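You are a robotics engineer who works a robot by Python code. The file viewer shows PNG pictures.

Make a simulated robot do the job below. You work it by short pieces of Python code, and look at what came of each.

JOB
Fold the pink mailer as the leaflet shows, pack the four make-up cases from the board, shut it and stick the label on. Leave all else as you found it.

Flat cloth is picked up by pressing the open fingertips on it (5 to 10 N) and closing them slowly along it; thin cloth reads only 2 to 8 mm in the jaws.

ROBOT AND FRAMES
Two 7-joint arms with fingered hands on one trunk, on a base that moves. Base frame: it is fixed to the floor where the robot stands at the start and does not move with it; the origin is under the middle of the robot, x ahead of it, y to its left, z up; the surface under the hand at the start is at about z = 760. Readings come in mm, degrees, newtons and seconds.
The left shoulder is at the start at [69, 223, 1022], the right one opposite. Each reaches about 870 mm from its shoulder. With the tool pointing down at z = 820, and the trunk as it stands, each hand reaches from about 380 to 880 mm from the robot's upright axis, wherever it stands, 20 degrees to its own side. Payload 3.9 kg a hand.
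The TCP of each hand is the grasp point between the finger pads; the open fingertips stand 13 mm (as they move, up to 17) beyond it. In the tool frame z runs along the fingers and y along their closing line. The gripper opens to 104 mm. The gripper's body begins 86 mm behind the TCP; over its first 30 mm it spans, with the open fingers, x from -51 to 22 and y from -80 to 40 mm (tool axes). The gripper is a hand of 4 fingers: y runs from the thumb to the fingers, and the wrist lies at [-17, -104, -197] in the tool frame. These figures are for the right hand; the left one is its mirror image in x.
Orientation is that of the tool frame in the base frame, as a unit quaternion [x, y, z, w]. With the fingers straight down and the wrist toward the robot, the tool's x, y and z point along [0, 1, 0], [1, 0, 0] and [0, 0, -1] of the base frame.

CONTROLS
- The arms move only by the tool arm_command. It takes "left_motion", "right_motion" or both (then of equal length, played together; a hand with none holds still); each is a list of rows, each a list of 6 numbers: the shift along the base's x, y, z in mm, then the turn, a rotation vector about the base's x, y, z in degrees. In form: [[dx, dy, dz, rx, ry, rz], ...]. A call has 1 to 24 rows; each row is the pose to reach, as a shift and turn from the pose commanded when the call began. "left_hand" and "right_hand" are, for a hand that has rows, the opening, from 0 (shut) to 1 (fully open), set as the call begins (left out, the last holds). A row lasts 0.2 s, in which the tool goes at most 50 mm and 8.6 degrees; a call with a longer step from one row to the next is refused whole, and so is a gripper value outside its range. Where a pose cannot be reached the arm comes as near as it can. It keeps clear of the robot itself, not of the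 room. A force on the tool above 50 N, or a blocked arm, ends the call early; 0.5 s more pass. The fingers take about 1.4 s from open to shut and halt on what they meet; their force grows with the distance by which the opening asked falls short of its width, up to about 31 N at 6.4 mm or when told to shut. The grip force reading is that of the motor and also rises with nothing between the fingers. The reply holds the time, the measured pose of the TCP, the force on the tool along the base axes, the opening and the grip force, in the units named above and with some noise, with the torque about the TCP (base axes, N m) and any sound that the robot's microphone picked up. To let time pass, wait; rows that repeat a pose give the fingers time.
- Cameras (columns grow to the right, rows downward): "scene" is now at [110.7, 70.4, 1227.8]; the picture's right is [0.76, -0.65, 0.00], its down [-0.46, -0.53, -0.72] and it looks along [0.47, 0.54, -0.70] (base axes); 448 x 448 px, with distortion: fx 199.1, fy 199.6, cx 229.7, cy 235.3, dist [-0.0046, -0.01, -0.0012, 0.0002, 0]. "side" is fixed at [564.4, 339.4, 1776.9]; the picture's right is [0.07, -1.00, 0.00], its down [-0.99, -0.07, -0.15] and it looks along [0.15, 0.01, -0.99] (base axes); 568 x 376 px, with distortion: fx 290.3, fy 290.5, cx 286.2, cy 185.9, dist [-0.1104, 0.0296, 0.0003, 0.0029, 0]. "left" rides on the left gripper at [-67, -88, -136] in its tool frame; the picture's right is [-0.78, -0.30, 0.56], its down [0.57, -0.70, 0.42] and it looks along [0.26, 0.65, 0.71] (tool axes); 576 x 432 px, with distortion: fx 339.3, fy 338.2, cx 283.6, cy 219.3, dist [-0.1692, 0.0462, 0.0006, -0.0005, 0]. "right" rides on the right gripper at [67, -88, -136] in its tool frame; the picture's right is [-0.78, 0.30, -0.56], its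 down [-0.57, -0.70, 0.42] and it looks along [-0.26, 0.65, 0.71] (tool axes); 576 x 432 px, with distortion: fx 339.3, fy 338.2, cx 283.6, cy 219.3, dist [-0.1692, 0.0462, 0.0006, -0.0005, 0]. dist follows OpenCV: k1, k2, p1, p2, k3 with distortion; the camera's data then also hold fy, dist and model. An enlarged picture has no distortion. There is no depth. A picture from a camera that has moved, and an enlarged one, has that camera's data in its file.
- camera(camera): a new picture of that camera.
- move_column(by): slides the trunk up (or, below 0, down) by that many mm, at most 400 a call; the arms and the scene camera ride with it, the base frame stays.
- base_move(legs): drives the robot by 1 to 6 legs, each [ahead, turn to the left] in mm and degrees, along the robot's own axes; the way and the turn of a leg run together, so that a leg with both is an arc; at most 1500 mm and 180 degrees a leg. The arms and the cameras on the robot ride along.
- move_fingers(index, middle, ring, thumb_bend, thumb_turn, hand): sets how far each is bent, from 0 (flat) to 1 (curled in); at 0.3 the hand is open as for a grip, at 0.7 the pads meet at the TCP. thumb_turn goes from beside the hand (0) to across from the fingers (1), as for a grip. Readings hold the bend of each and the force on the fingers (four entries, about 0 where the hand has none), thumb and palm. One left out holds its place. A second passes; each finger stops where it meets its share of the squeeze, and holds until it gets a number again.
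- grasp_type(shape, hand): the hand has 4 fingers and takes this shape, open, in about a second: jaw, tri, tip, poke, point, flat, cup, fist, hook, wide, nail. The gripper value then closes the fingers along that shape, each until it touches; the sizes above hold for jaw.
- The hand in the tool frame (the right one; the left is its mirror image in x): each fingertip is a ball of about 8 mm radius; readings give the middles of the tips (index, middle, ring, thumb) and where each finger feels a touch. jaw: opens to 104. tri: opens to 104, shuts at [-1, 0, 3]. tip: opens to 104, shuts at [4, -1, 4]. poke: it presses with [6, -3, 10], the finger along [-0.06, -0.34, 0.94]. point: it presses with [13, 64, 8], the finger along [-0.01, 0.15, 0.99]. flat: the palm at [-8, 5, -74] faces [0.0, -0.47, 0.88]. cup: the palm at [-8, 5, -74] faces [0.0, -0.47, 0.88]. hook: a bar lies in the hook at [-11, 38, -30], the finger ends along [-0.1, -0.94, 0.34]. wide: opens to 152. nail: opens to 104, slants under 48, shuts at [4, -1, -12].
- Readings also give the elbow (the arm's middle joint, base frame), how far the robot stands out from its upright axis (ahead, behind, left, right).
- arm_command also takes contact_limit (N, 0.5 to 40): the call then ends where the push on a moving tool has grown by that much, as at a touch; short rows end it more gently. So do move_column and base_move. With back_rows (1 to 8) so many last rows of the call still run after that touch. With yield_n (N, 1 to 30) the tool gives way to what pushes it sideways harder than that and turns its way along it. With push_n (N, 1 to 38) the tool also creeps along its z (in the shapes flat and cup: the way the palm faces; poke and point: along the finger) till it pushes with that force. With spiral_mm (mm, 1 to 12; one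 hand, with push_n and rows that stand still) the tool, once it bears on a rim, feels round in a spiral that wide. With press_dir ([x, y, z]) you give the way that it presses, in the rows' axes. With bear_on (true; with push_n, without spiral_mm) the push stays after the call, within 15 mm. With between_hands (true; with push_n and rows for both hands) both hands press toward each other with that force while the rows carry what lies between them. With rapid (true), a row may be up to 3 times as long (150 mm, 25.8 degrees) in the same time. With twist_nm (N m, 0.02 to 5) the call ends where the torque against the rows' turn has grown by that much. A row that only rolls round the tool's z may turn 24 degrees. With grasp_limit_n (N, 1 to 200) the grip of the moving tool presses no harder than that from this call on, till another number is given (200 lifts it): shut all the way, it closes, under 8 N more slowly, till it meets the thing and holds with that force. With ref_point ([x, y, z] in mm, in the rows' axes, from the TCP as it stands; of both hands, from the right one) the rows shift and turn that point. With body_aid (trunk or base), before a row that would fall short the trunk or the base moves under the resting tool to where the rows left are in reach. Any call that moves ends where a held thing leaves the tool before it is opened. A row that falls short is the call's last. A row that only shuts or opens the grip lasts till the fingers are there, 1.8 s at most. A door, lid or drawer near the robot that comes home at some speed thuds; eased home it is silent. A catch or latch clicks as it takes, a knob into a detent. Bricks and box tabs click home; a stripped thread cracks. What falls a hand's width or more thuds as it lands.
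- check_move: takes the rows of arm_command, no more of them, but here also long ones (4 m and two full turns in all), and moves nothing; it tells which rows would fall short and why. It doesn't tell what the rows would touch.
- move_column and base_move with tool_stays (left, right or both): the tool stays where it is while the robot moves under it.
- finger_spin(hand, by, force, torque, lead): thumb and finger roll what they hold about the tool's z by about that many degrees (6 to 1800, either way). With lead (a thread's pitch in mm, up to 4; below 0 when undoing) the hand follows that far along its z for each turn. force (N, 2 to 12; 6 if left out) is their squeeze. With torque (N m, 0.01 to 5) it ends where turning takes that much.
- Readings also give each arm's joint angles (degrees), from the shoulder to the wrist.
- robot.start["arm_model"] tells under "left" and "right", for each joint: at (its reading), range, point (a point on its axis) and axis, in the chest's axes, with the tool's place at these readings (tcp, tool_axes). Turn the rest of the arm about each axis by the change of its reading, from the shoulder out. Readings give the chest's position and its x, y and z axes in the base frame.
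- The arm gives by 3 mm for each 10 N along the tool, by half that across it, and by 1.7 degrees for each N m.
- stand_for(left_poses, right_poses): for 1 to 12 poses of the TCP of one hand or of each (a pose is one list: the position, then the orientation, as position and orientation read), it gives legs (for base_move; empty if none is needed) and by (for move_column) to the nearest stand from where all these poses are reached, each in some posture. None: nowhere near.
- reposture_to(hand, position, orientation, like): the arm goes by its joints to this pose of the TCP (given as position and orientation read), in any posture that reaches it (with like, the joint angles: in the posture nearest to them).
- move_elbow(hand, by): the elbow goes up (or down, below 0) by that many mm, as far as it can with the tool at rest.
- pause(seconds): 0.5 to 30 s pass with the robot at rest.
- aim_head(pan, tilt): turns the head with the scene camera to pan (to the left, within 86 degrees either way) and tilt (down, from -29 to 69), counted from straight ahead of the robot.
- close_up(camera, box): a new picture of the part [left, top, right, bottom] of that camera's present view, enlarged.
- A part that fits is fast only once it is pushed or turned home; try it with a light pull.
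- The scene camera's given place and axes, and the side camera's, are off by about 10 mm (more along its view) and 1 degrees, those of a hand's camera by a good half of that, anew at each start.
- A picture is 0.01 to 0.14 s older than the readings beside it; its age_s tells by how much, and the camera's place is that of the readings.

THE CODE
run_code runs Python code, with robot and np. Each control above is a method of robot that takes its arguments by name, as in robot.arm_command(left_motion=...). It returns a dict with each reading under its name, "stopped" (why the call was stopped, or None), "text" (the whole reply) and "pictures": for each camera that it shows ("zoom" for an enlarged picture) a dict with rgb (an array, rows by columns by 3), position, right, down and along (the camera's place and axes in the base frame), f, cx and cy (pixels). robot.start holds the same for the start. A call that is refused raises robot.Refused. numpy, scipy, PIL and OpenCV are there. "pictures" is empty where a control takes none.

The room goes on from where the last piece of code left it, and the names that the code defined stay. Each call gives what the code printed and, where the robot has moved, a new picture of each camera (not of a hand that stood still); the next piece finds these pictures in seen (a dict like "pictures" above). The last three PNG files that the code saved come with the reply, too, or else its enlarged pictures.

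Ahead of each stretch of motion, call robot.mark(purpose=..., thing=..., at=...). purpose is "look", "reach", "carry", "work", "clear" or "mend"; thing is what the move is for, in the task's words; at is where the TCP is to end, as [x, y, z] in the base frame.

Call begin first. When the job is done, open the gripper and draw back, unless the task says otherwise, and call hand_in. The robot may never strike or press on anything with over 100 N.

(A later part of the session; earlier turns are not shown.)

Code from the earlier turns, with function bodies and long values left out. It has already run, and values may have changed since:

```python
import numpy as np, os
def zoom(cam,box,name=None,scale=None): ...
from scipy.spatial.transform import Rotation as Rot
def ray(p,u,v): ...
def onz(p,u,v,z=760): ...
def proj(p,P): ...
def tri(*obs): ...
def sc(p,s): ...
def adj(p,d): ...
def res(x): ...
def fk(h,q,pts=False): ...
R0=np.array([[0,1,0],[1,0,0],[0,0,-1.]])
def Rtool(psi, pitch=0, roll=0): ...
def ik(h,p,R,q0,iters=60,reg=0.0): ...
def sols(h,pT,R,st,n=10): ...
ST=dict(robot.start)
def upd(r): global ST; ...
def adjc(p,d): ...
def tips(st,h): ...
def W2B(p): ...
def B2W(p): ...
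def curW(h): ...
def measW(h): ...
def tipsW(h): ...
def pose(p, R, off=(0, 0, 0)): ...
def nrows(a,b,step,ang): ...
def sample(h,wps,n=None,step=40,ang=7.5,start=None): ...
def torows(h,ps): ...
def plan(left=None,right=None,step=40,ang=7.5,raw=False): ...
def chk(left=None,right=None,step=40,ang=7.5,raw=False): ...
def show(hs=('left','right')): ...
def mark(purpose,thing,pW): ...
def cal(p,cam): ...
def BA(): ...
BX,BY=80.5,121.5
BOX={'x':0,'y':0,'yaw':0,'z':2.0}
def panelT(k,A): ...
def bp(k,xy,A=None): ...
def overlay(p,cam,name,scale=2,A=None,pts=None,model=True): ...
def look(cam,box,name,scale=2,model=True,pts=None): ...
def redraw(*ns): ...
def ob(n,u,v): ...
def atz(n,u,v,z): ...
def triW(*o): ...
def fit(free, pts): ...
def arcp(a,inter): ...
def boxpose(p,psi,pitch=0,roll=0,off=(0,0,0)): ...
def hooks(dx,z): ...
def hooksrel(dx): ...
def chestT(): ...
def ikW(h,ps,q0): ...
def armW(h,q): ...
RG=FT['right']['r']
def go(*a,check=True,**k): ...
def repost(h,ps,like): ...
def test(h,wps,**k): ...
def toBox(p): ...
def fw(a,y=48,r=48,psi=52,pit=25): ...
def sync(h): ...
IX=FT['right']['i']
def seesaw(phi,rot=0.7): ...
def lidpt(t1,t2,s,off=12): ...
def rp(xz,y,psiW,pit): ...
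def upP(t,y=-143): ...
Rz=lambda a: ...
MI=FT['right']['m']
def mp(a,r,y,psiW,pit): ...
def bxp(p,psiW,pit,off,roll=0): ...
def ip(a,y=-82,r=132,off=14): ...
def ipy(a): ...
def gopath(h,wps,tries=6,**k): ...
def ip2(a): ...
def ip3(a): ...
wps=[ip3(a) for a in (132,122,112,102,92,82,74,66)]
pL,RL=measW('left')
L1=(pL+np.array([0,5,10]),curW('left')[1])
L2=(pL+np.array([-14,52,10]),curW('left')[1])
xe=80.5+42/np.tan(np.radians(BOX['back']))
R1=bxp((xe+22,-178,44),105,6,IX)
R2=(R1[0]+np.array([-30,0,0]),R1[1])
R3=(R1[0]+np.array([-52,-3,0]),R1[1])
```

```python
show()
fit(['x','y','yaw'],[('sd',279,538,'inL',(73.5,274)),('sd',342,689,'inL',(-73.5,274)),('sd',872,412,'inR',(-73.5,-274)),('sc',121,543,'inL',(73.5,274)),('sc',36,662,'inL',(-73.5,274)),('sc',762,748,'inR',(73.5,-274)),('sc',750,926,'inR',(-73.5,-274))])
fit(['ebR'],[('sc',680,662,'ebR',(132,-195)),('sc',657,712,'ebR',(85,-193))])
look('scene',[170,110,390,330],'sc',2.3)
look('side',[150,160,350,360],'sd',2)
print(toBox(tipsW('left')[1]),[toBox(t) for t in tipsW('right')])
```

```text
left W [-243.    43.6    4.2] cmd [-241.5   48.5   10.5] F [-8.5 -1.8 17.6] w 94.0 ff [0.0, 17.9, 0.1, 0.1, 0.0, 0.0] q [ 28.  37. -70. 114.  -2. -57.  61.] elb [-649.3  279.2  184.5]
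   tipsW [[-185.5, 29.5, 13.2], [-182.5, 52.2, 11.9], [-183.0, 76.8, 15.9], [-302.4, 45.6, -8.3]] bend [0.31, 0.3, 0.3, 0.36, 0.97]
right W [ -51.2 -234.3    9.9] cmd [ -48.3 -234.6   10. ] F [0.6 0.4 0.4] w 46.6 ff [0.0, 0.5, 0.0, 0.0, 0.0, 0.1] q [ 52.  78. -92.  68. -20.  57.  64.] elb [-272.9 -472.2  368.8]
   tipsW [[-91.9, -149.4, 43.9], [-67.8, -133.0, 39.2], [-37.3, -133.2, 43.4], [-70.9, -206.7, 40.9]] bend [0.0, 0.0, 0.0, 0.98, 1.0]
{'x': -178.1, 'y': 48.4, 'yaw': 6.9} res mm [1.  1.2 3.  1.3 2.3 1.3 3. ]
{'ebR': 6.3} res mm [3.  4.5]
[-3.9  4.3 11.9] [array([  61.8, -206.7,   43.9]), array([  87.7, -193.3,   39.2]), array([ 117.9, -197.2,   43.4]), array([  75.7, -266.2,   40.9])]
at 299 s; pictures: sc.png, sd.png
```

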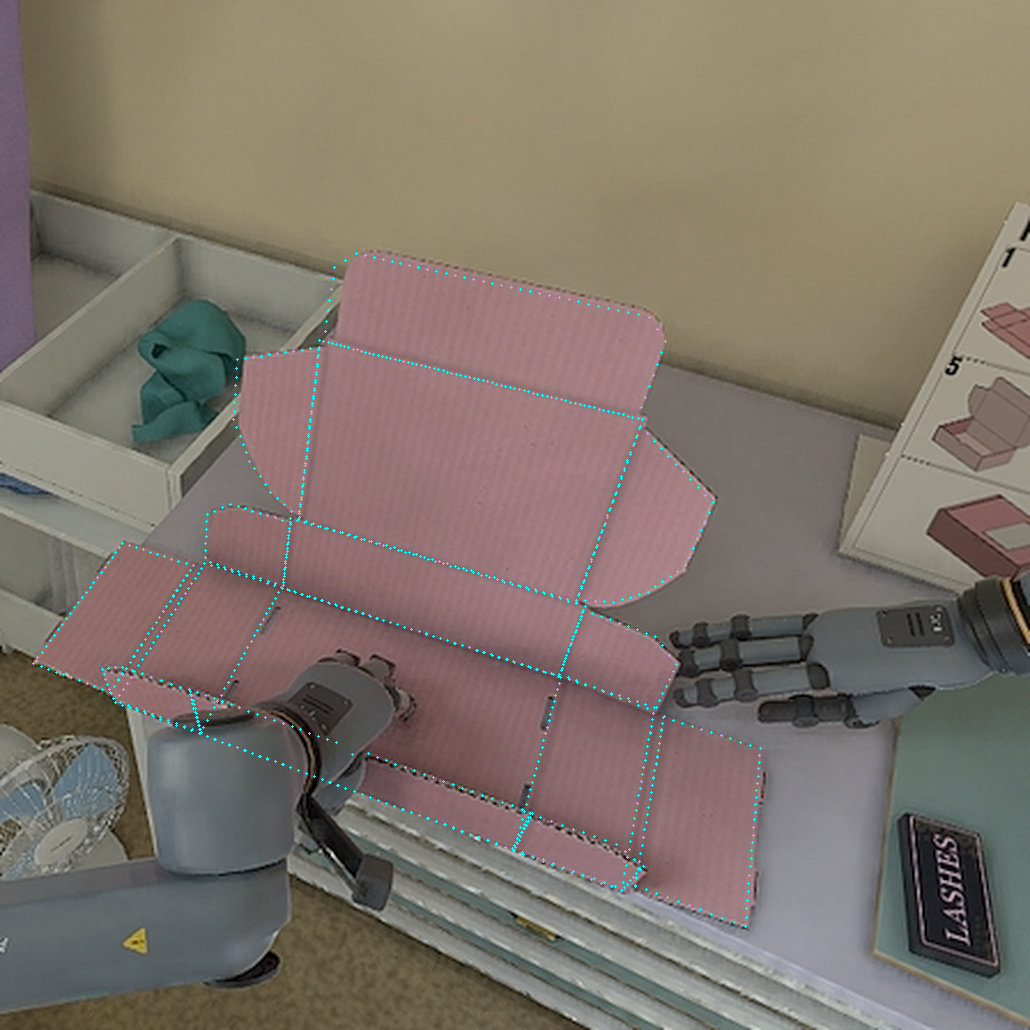

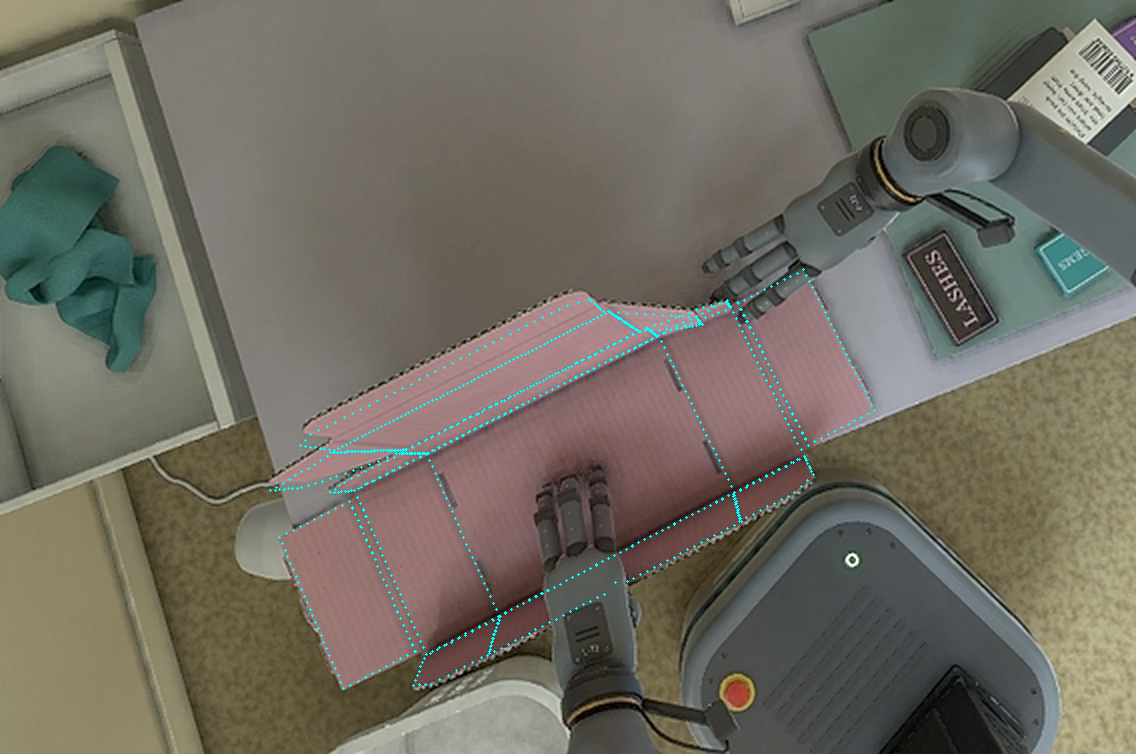

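```python
pL,RL=curW('left')
L1=(pL+np.array([1,0,17]),RL);L2=(pL+np.array([-6,36,19]),RL)
pR,RR=curW('right')
R0_=(pR+np.array([38,2,0]),RR)
R1=bxp((xe+17,-177,44),105,6,IX)
mark('mend','back right ear of the mailer',R1[0])
r=go(left=[L1,L2],right=[R0_,R1],step=14)
print(ST['left_contact_force'],ST['left_finger forces'])
if max(ST['left_finger forces'])<1:
    sync('left')
    R3=(R1[0]+np.array([-40,-3,0]),R1[1])
    mark('work','mailer blank (turn it for an overhang)',R3[0])
    r=go(right=[R3],step=7)
look('scene',[170,110,390,330],'sc',2.3,model=False)
look('side',[150,160,350,360],'sd',2,model=False)
```

```text
FELL SHORT left [ 1.3  0.8 20.2]
left W [-248.9   84.3    9.3] cmd [-248.9   84.3    9.3] F [-0.3 -1.1  1.3] w 94.0 ff [0.0, 0.0, 0.0, 0.1, 0.0, 0.1] q [ 29.  44. -67. 117.   6. -56.  58.] elb [-661.4  303.3  205. ]
   tipsW [[-190.9, 70.7, 15.3], [-188.3, 93.5, 13.8], [-188.7, 118.1, 17.8], [-308.2, 85.5, 0.3]] bend [0.31, 0.3, 0.3, 0.36, 0.97]
right W [ -12.  -198.9    9.9] cmd [ -11.4 -199.1   10. ] F [0.2 0.3 0.1] w 46.6 ff [0.1, 0.1, 0.1, 0.0, 0.0, 0.1] q [ 55.  68. -92.  56. -20.  61.  67.] elb [-252.3 -433.8  348.8]
   tipsW [[-52.7, -114.1, 44.0], [-28.0, -95.9, 39.3], [1.9, -97.9, 43.4], [-31.7, -171.4, 40.9]] bend [0.0, 0.0, 0.0, 0.98, 1.0]
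[0.1, -1.1, 1.3] [0.0, 0.0, 0.0, 0.1, 0.0, 0.1]
>> ['left_touch: [-, -, -, [-9.4, -21.8, -67.9]]', 'right_touch: [[22.7, 104.3, -22.4], -, -, -]']
right W [ -55.5 -201.3   10.8] cmd [ -51.4 -202.1   10. ] F [ 0.4 -0.2  0.7] w 45.8 ff [0.6, 0.1, 0.1, 0.1, 0.1, 0.0] q [ 55.  76. -94.  71. -20.  54.  67.] elb [-264.7 -464.2  373.1]
   tipsW [[-94.7, -116.3, 44.3], [-71.1, -98.1, 39.8], [-41.1, -100.2, 43.9], [-75.0, -173.6, 41.7]] bend [0.0, 0.0, 0.0, 0.98, 1.0]
at 307 s; pictures: scene, right, left, side, sc.png, sd.png
```

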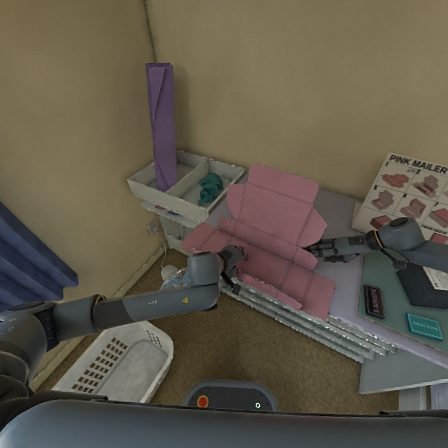

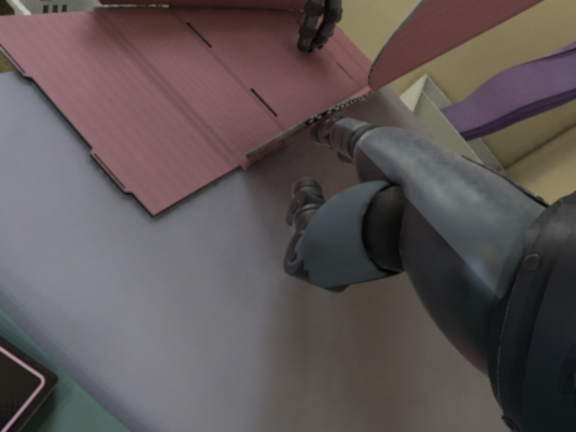

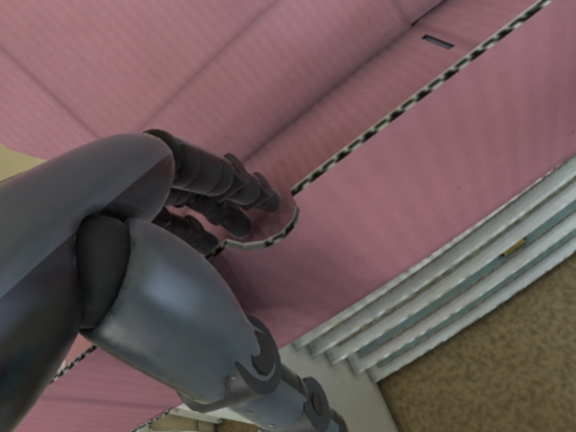

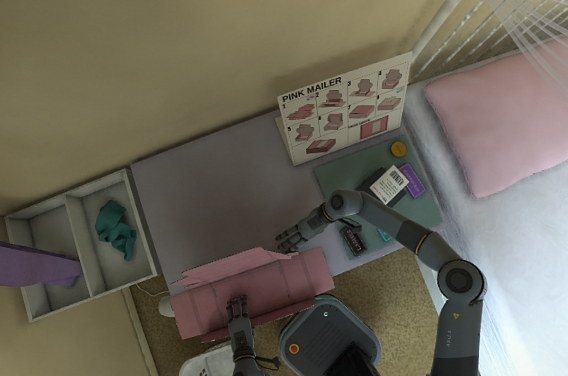

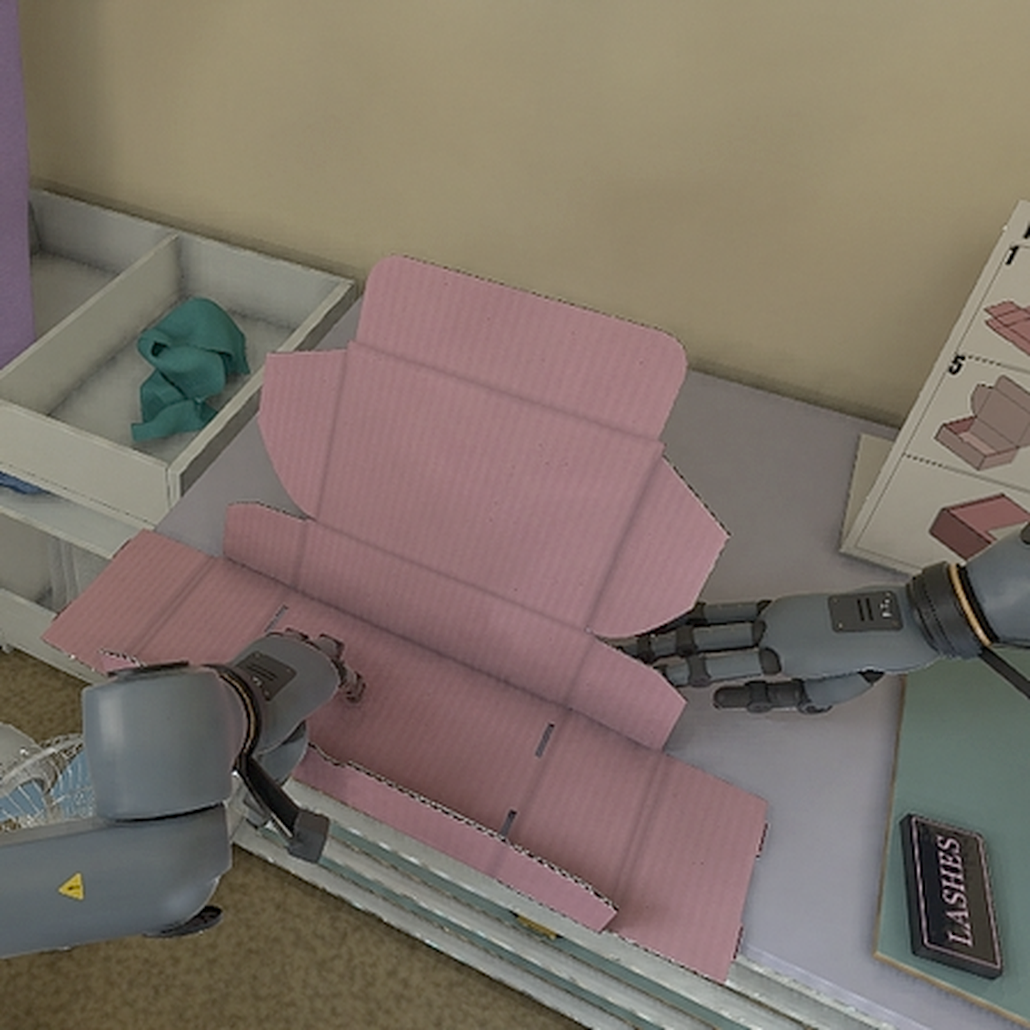

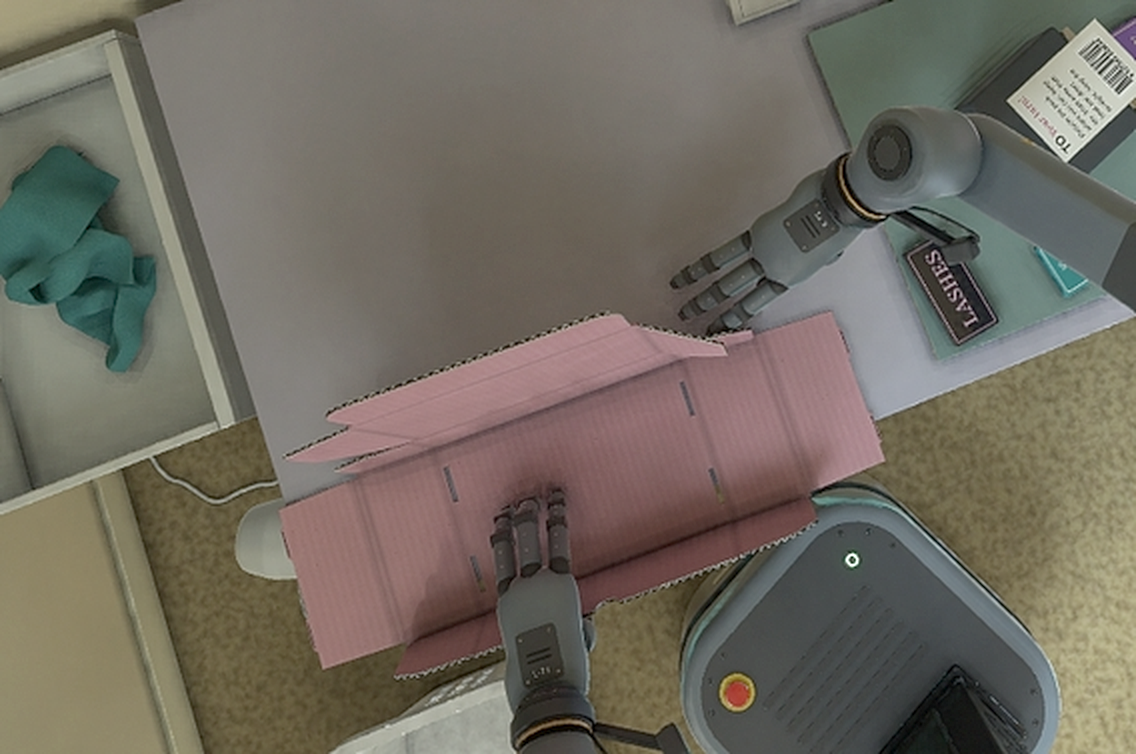

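```python
fit(['x','y','yaw'],[('sd',279,511,'inL',(73.5,274)),('sd',323,668,'inL',(-73.5,274)),('sd',885,461,'inR',(-73.5,-274)),('sd',832,312,'inR',(73.5,-274)),('sc',142,529,'inL',(73.5,274)),('sc',41,638,'inL',(-73.5,274)),('sc',767,801,'inR',(73.5,-274)),('sc',725,981,'inR',(-73.5,-274))])
print(toBox(tipsW('left')[1]),[toBox(t) for t in tipsW('right')])
pL,RL=curW('left')
L1=(pL+np.array([-3,0,-2]),RL)
mark('work','hold the mailer base down',L1[0])
r=go(left=[L1]*5,raw=True,push_n=28,press_dir=[0,0,-1],bear_on=True)
look('scene',[170,110,390,330],'sc',2.3)
look('side',[150,160,350,360],'sd',2)
```

```text
{'x': -189.2, 'y': 48.2, 'yaw': -0.2} res mm [1.6 1.4 1.4 2.7 1.1 1.7 1.  3.9]
[ 0.8 45.5 13.8] [array([  95.1, -164.2,   44.3]), array([ 118.6, -145.9,   39.8]), array([ 148.6, -147.9,   43.9]), array([ 114.9, -221.4,   41.7])]
>> ['left_mean force: [-6.06, -0.2, 17.71]', 'left_still pressing with: 28', 'left_touch: [-, [10.4, 65.4, 10.8], -, -]', 'right_mean force: [0.68, 0.3, -0.37]', 'right_touch: [[22.3, 103.1, -22.0], -, -, -]']
left W [-251.6   83.7    1.7] cmd [-251.6   83.7    1.7] F [-8.3  3.3 22.9] w 92.8 ff [0.2, 22.8, 0.0, 0.0, 0.1, 0.0] q [ 26.  43. -67. 115.  -1. -53.  60.] elb [-680.8  296.3  191. ]
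   tipsW [[-194.0, 70.4, 11.2], [-189.9, 93.4, 11.5], [-192.2, 117.7, 14.0], [-311.7, 85.0, -11.4]] bend [0.31, 0.29, 0.3, 0.36, 0.98]
at 311 s; pictures: scene, left, side, sc.png, sd.png
```

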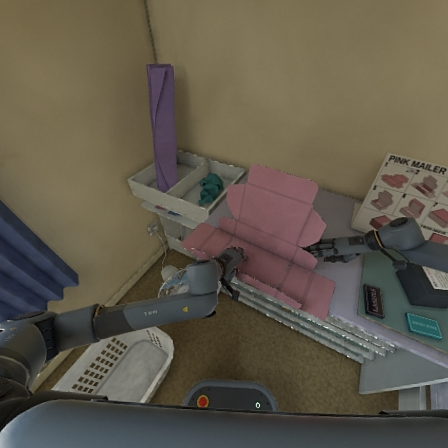

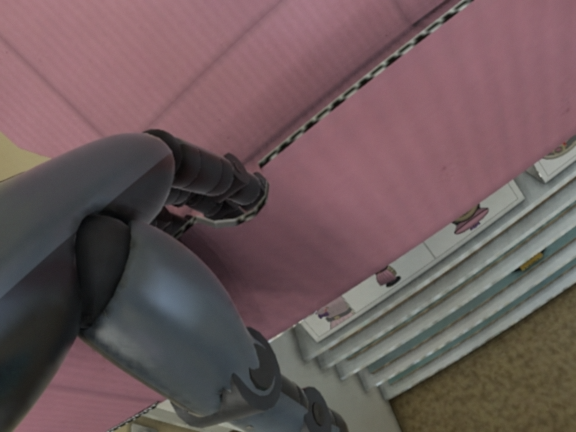

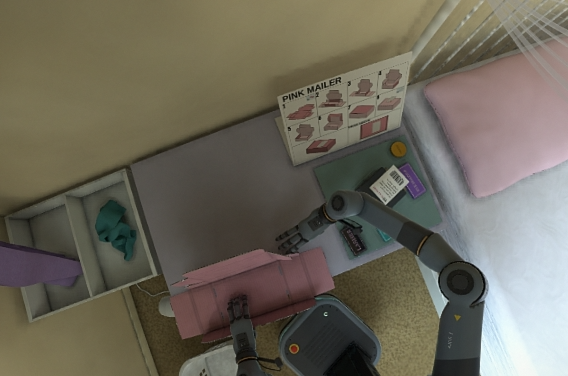

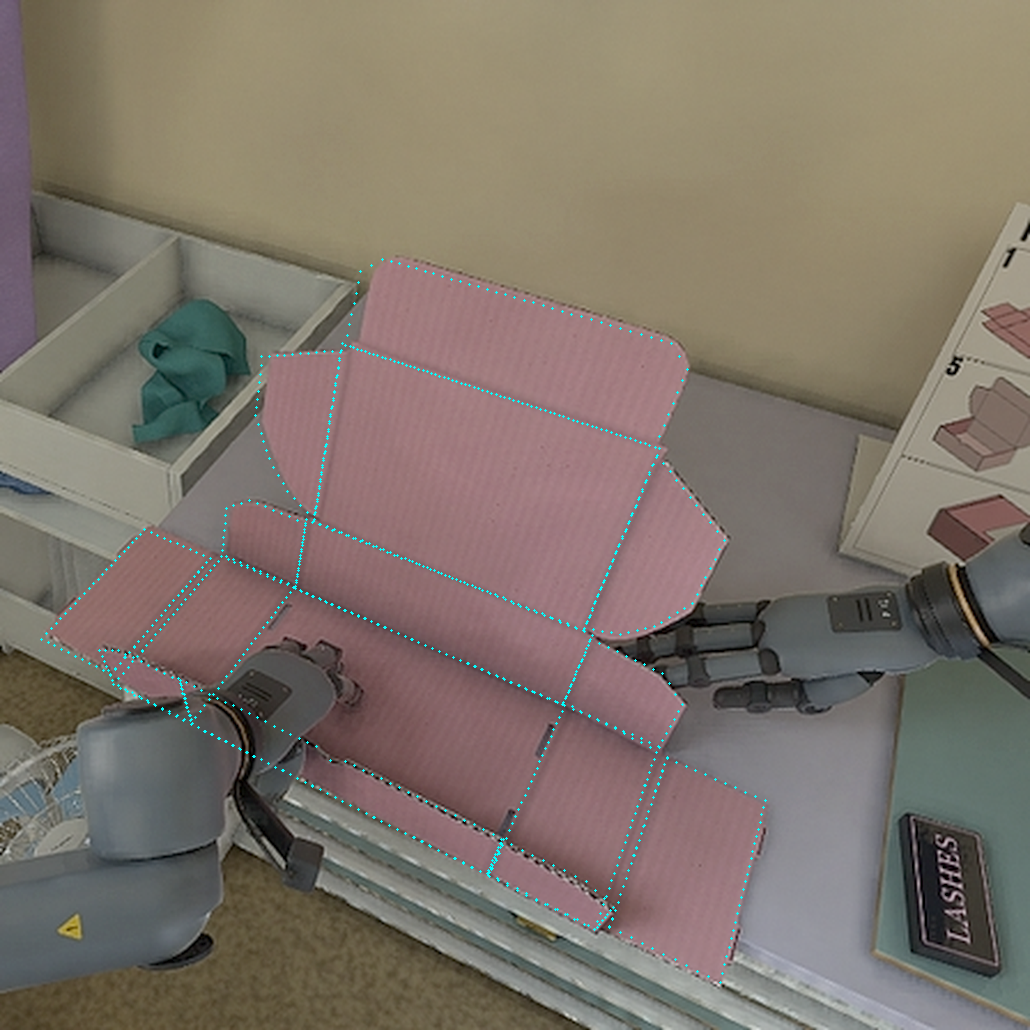

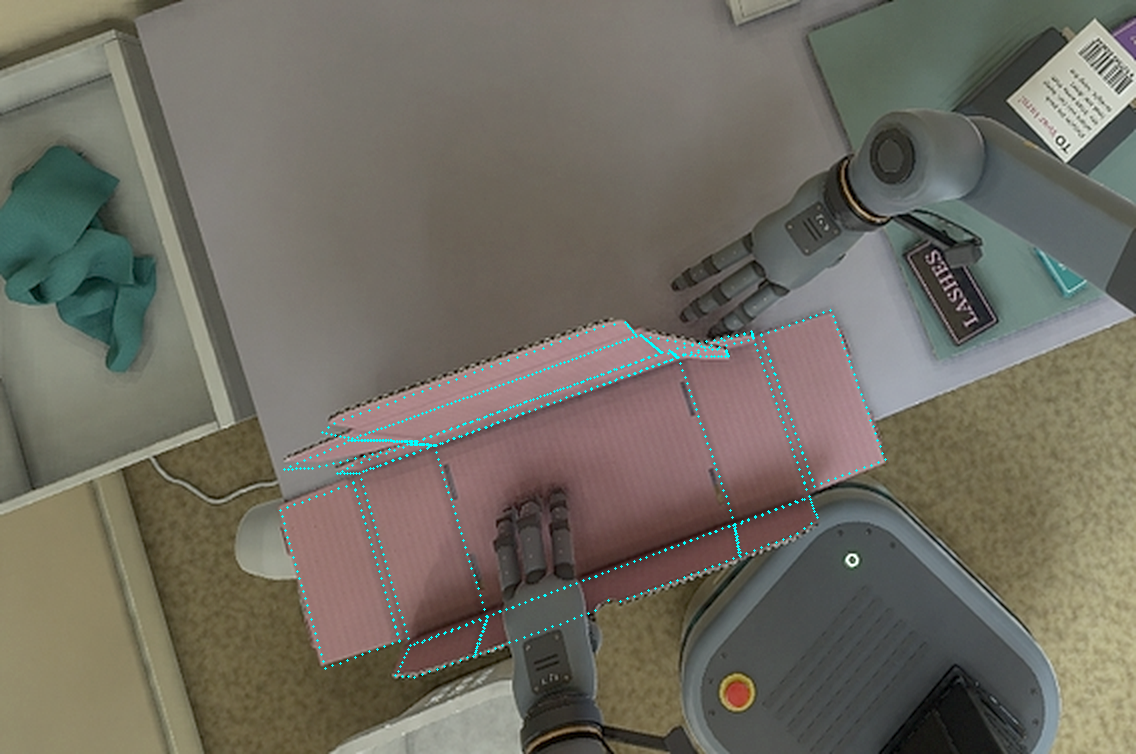

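```python
def earpose(ear,a,h,psi,pitch=0,r=52,z=27,wall=None,off=9.5,order=None):
    A=dict(BOX);A[ear]=a
    par='back' if ear[1]=='b' else 'front'
    if wall is not None: A[par]=wall
    sx=1 if par=='back' else -1;sy=1 if ear[2]=='L' else -1
    # point on the ear's outer face at height z
    p1=bp(ear,[[sx*100,sy*(120+r),-off]],A);p2=bp(ear,[[sx*130,sy*(120+r),-off]],A)
    p=p1+(p2-p1)*(z-p1[2])/(p2[2]-p1[2])
    n=bp(ear,[[sx*100,sy*150,-1]],A)-bp(ear,[[sx*100,sy*150,0]],A)
    R=Rtool(psi,pitch)
    T=np.array([IX,MI,RG],float)*([1,1,1] if h=='right' else [-1,1,1])
    w=np.interp(a,[50,85,120],[0,1,2]);w=w if par=='back' else 2-w
    c=np.array([np.interp(w,[0,1,2],T[:,i]) for i in range(3)])
    P,_=pose(p,R,c)
    d=min((P+R@t-p)@n for t in T)
    nh=n*[1,1,0];nh/=nh@n
    return P-nh*d,R
def ebR(a): return earpose('ebR',a,'right',np.interp(a,[0,60,120],[105,103,92]),np.interp(a,[0,30],[3,0]),z=np.interp(a,[0,20,90],[34,26,28]),wall=np.interp(a,[0,30,90,140],[80,82,78,74]))
wps=[ebR(a) for a in range(10,141,10)]
for a,w in zip(range(10,141,10),wps): print(a,toBox(w[0]+w[1]@IX).round(),toBox(w[0]+w[1]@MI).round(),toBox(w[0]+w[1]@RG).round())
print(test('right',wps))
mark('work','back right ear of the mailer',wps[-1][0])
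r=go(right=wps[:9],step=12)
BOX['ebR']=90
look('side',[190,215,340,340],'sd',2)
```

```text
10 [  85. -173.   30.] [ 109. -155.   25.] [ 139. -157.   30.]
20 [  75. -172.   26.] [  99. -154.   21.] [ 129. -157.   26.]
30 [  66. -170.   26.] [  90. -152.   21.] [ 120. -155.   26.]
40 [  58. -166.   27.] [  82. -148.   21.] [ 112. -151.   26.]
50 [  50. -161.   27.] [  74. -143.   22.] [ 104. -146.   27.]
60 [  38. -161.   29.] [  62. -144.   23.] [  92. -147.   28.]
70 [  26. -159.   30.] [  50. -142.   25.] [  80. -147.   30.]
80 [  14. -154.   32.] [  39. -138.   27.] [  69. -143.   32.]
90 [   3. -145.   32.] [  29. -129.   27.] [  58. -136.   32.]
100 [  -7. -132.   31.] [  19. -118.   26.] [  49. -125.   31.]
110 [ -14. -119.   30.] [  12. -106.   24.] [  41. -114.   29.]
120 [ -20. -106.   28.] [  7. -93.  23.] [  36. -102.   28.]
130 [-16. -97.  28.] [ 11. -85.  23.] [ 40. -94.  28.]
140 [-10. -90.  28.] [ 17. -77.  23.] [ 46. -86.  28.]
every row is in reach
>> ['left_still pressing with: 28', 'left_touch: [-, [9.2, 63.0, 11.8], -, -]', 'right_touch: [-, [-15.6, 113.4, -17.6], -, -]']
right W [-163.8 -187.8   10.8] cmd [-157.9 -188.4    8.3] F [ 0.4 -0.7  0.3] w 46.3 ff [0.0, 0.7, 0.1, 0.0, 0.0, 0.1] q [ 56.  90. -98. 102. -33.  30.  85.] elb [-297.8 -504.8  411.1]
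   tipsW [[-193.6, -96.3, 34.4], [-168.6, -82.4, 30.6], [-138.1, -86.3, 34.4], [-180.5, -155.1, 38.3]] bend [0.0, 0.0, 0.0, 0.98, 1.0]
at 317 s; pictures: scene, right, side, sd.png
```

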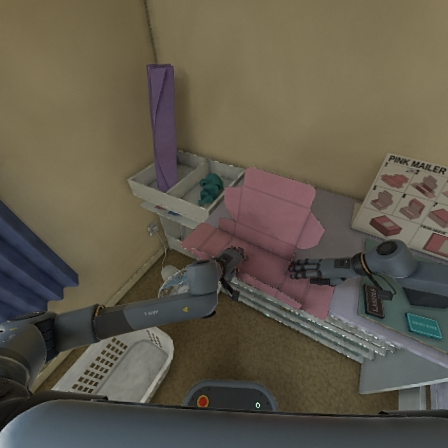

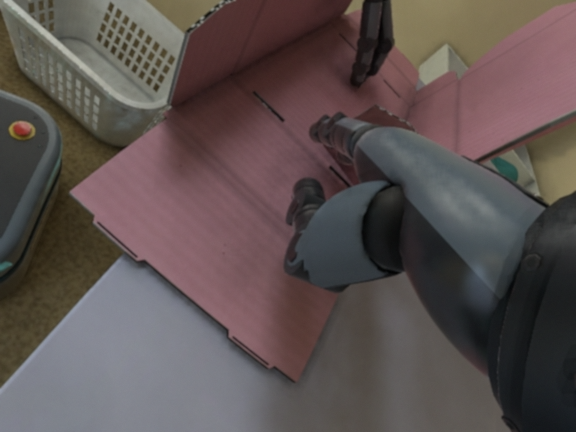

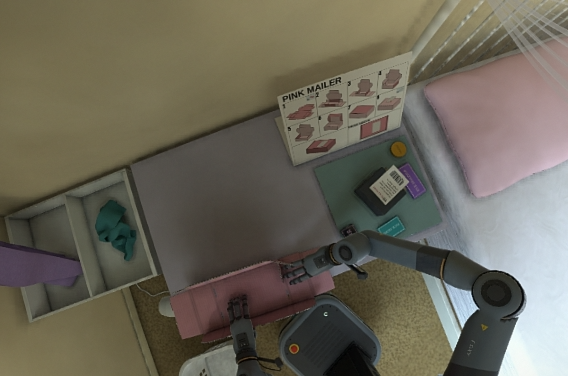

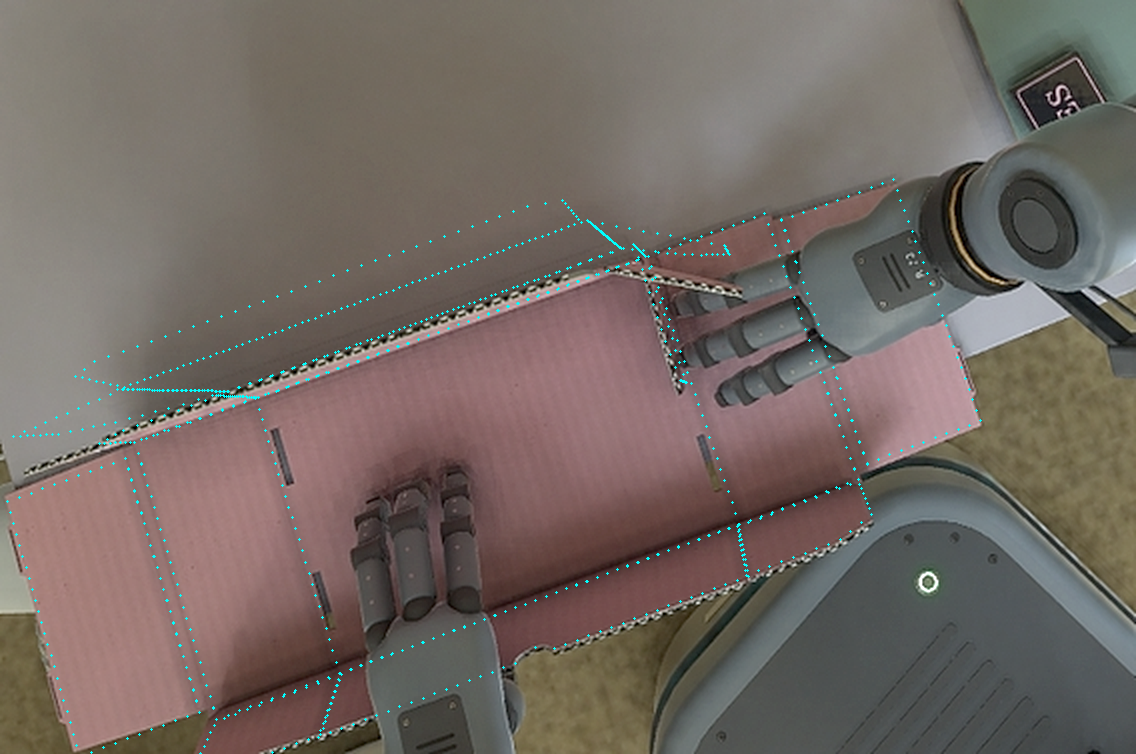

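```python
sync('right')
def ebR(a): return earpose('ebR',a,'right',np.interp(a,[0,60,120],[105,103,92]),0,z=28,wall=np.interp(a,[90,140],[86,80]),r=54)
wps=[ebR(a) for a in (102,112,122,130,136,141)]
r=go(right=wps,step=9)
BOX.update(ebR=140,back=80)
look('side',[190,215,340,340],'sd',2)
```

```text
>> ['left_still pressing with: 28', 'left_touch: [-, [8.8, 63.4, 12.2], -, -]', 'right_touch: [-, -, [-44.3, 105.3, -21.6], -]']
right W [-179.1 -134.8    1.3] cmd [-182.5 -133.6    4. ] F [-0.2 -0.7  0.6] w 46.3 ff [0.1, 0.0, 0.8, 0.0, 0.0, 0.0] q [  61.   84. -103.  104.  -40.   21.  101.] elb [-278.8 -481.   405.3]
   tipsW [[-198.2, -40.4, 25.1], [-171.4, -28.5, 20.1], [-142.0, -36.8, 24.6], [-191.7, -100.4, 29.0]] bend [0.0, 0.0, 0.0, 0.98, 1.0]
at 323 s; pictures: scene, right, side, sd.png
```

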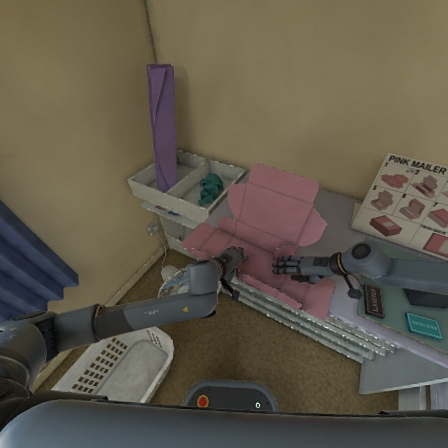

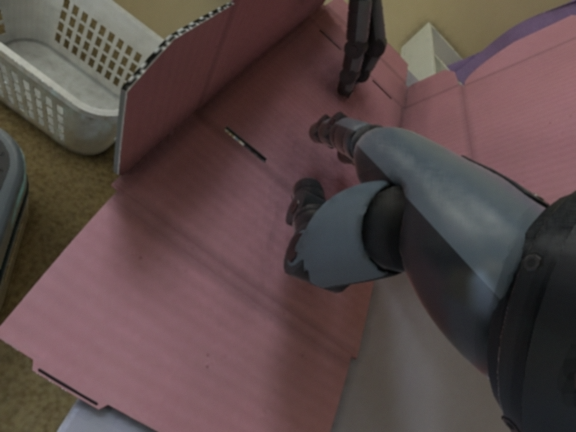

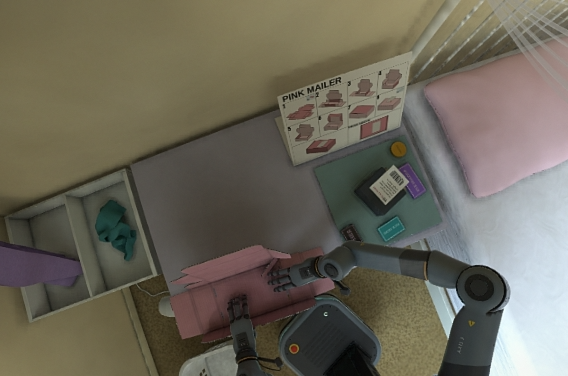

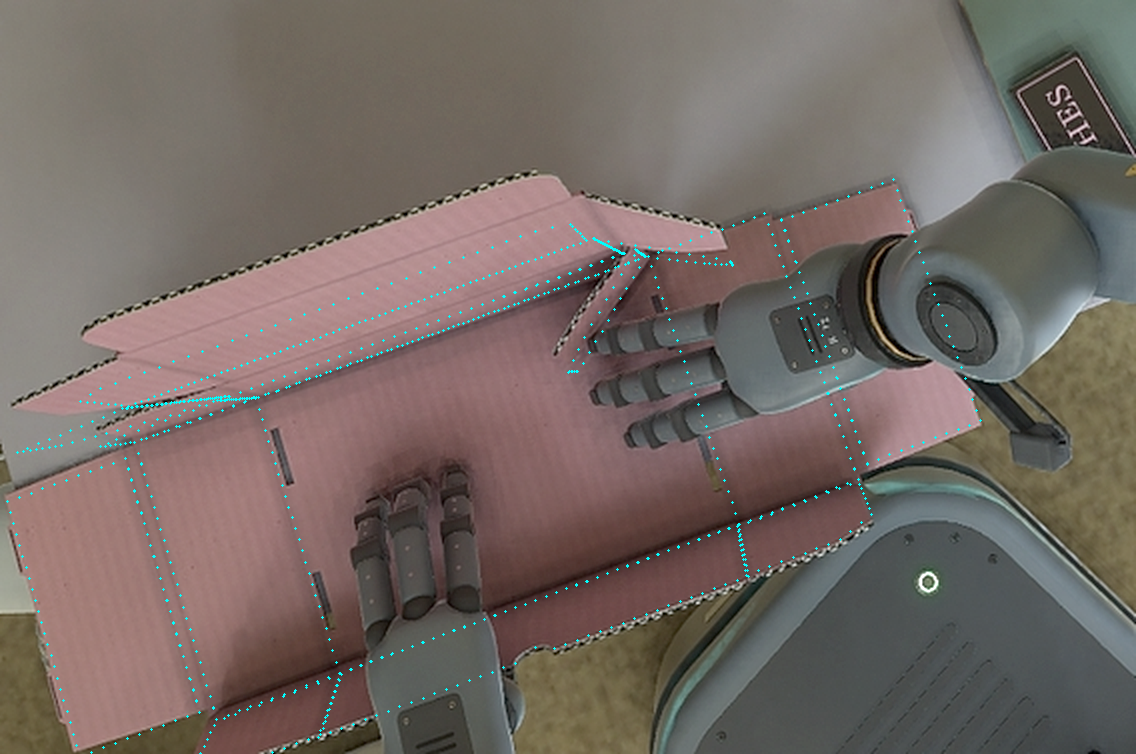

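```python
fit(['back'],[('sd',12,406,'lfL',(278,176)),('sd',98,428,'ebL',(132,195))])
fit(['ebR'],[('sd',556,356,'ebR',(132,-195))])
sync('right')
BOX['efR']=0
def efR(a,psi=None): return earpose('efR',a,'right',np.interp(a,[0,40,100],[112,105,90]) if psi is None else psi,0,z=27,r=np.interp(a,[0,40],[58,52]),wall=np.interp(a,[0,30,90,140],[84,88,88,80]))
W_=[bxp((18,-150,32),96,0,RG),bxp((-25,-208,42),106,0,RG),bxp((-80,-213,40),112,0,RG),bxp((-104,-196,30),112,0,RG),efR(-4)]
print(test('right',W_))
wps=[efR(a) for a in range(10,151,10)]
print(test('right',W_+wps))
for a,w in zip(range(10,151,10),wps): print(a,toBox(w[0]+w[1]@IX).round(),toBox(w[0]+w[1]@MI).round(),toBox(w[0]+w[1]@RG).round())
```

```text
{'back': 73.6} res mm [1.9 4.1]
{'ebR': 143.6} res mm [0.1]
every row is in reach
every row is in reach
10 [-134. -198.   27.] [-112. -178.   22.] [ -82. -177.   27.]
20 [-125. -194.   27.] [-102. -174.   22.] [ -72. -175.   27.]
30 [-116. -189.   27.] [ -93. -170.   22.] [ -63. -171.   27.]
40 [-109. -182.   27.] [ -85. -164.   22.] [ -55. -166.   27.]
50 [-102. -174.   27.] [ -78. -157.   22.] [ -48. -161.   27.]
60 [ -89. -169.   29.] [ -64. -153.   23.] [ -34. -158.   28.]
70 [ -75. -161.   30.] [ -49. -146.   25.] [ -20. -153.   30.]
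80 [ -62. -152.   31.] [ -36. -138.   26.] [  -7. -145.   31.]
90 [ -52. -142.   31.] [ -26. -130.   26.] [   4. -138.   31.]
100 [ -44. -130.   30.] [ -17. -118.   25.] [  12. -128.   30.]
110 [ -38. -116.   28.] [ -11. -104.   23.] [  18. -114.   28.]
120 [ -33. -102.   27.] [ -6. -91.  22.] [  23. -101.   27.]
130 [-38. -94.  27.] [-10. -82.  22.] [ 18. -92.  27.]
140 [-44. -86.  27.] [-16. -75.  22.] [ 12. -85.  27.]
150 [-50. -80.  27.] [-23. -68.  22.] [  6. -78.  27.]
at 326 s; pictures: scene, side
```

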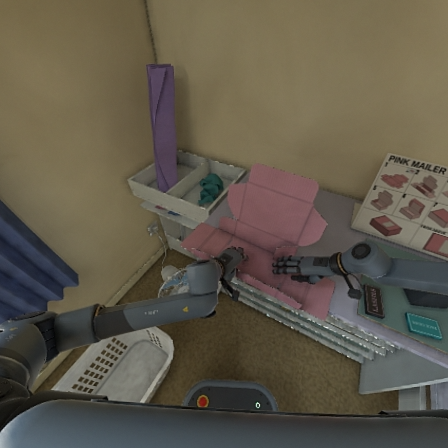

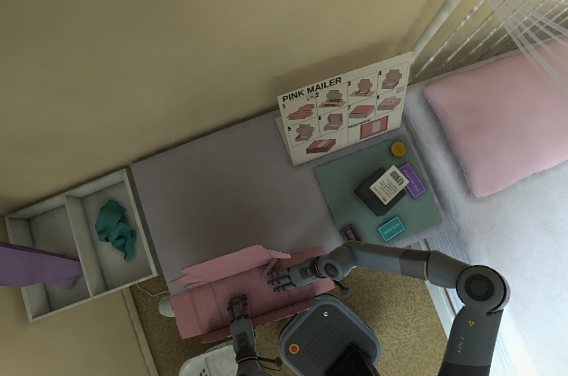

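```python
mark('reach','front right ear of the mailer',W_[-1][0])
r=go(right=W_,step=30)
BOX.update(ebR=85,back=77)
look('side',[190,215,340,340],'sd',2)
```

```text
>> ['left_still pressing with: 28', 'left_touch: [-, [8.6, 64.1, 12.3], -, -]', 'right_touch: [-, [-17.5, 95.6, -33.0], [-35.2, 104.1, -21.6], -]']
right W [-288.3 -232.8    2.8] cmd [-287.1 -232.7    3. ] F [-0.  -5.9  1.8] w 46.3 ff [0.0, 7.7, 6.5, 0.0, 0.1, 0.1] q [ 44. 102. -97. 120. -39.  28.  71.] elb [-343.7 -544.8  437.4]
   tipsW [[-339.3, -151.2, 26.7], [-317.0, -131.6, 22.2], [-288.1, -129.2, 25.1], [-312.4, -205.2, 30.4]] bend [0.0, 0.0, 0.01, 0.98, 1.0]
at 330 s; pictures: scene, right, left, side, sd.png
```

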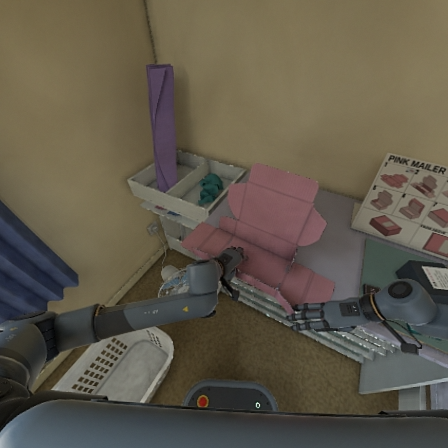

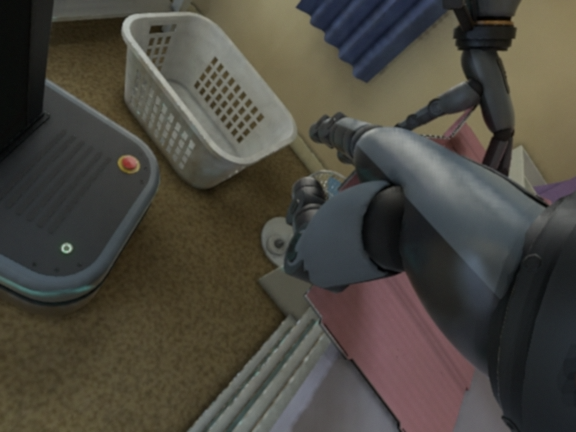

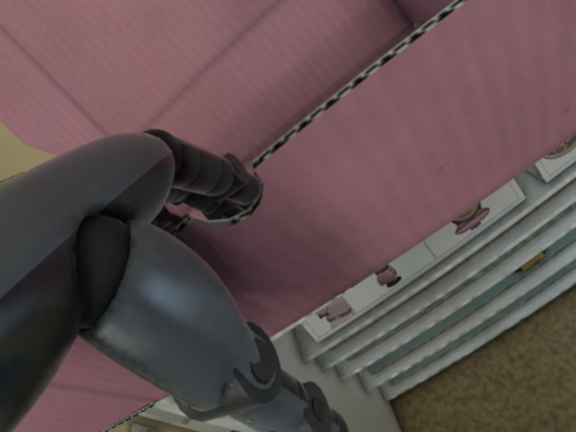

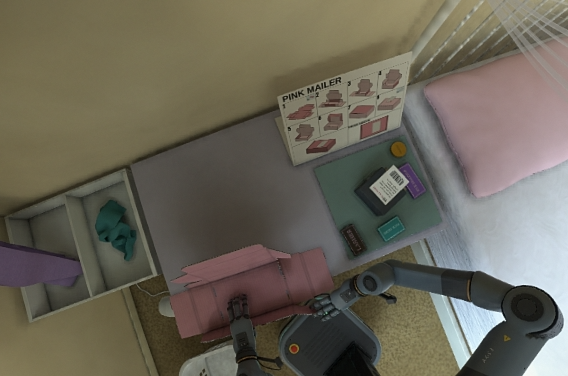

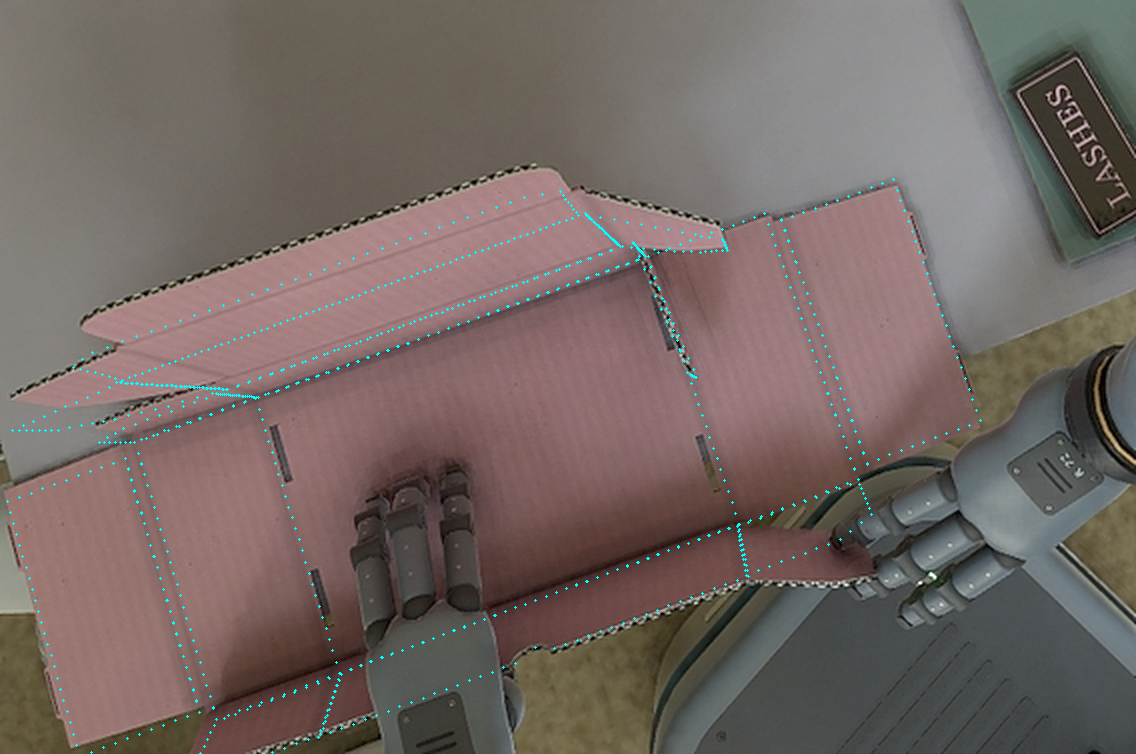

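```python
sync('right')
pR,RR=curW('right')
w1=(pR-RR[:,1]*38+np.array([0,0,4]),RR);w2=(w1[0]+np.array([-20,-2,0]),RR)
print(test('right',[w1,w2]))
mark('mend','front right ear of the mailer',w2[0])
r=go(right=[w1,w2],step=20)
look('side',[190,215,340,340],'sd',2)
look('scene',[170,170,370,370],'sc',2.3)
```

```text
every row is in reach
>> ['left_still pressing with: 28', 'left_touch: [-, [9.0, 63.9, 11.7], -, [-11.1, -17.6, -77.3]]']
right W [-293.4 -268.4    6.8] cmd [-294.1 -268.9    6. ] F [0.5 0.3 0.5] w 46.3 ff [0.0, 0.0, 0.1, 0.0, 0.0, 0.0] q [ 41. 108. -97. 122. -34.  30.  62.] elb [-368.9 -552.2  457.7]
   tipsW [[-344.1, -186.6, 30.2], [-320.2, -169.6, 21.1], [-293.8, -163.5, 29.8], [-317.3, -240.6, 34.2]] bend [0.0, 0.01, 0.0, 0.98, 1.0]
at 332 s; pictures: scene, right, side, sd.png, sc.png
```

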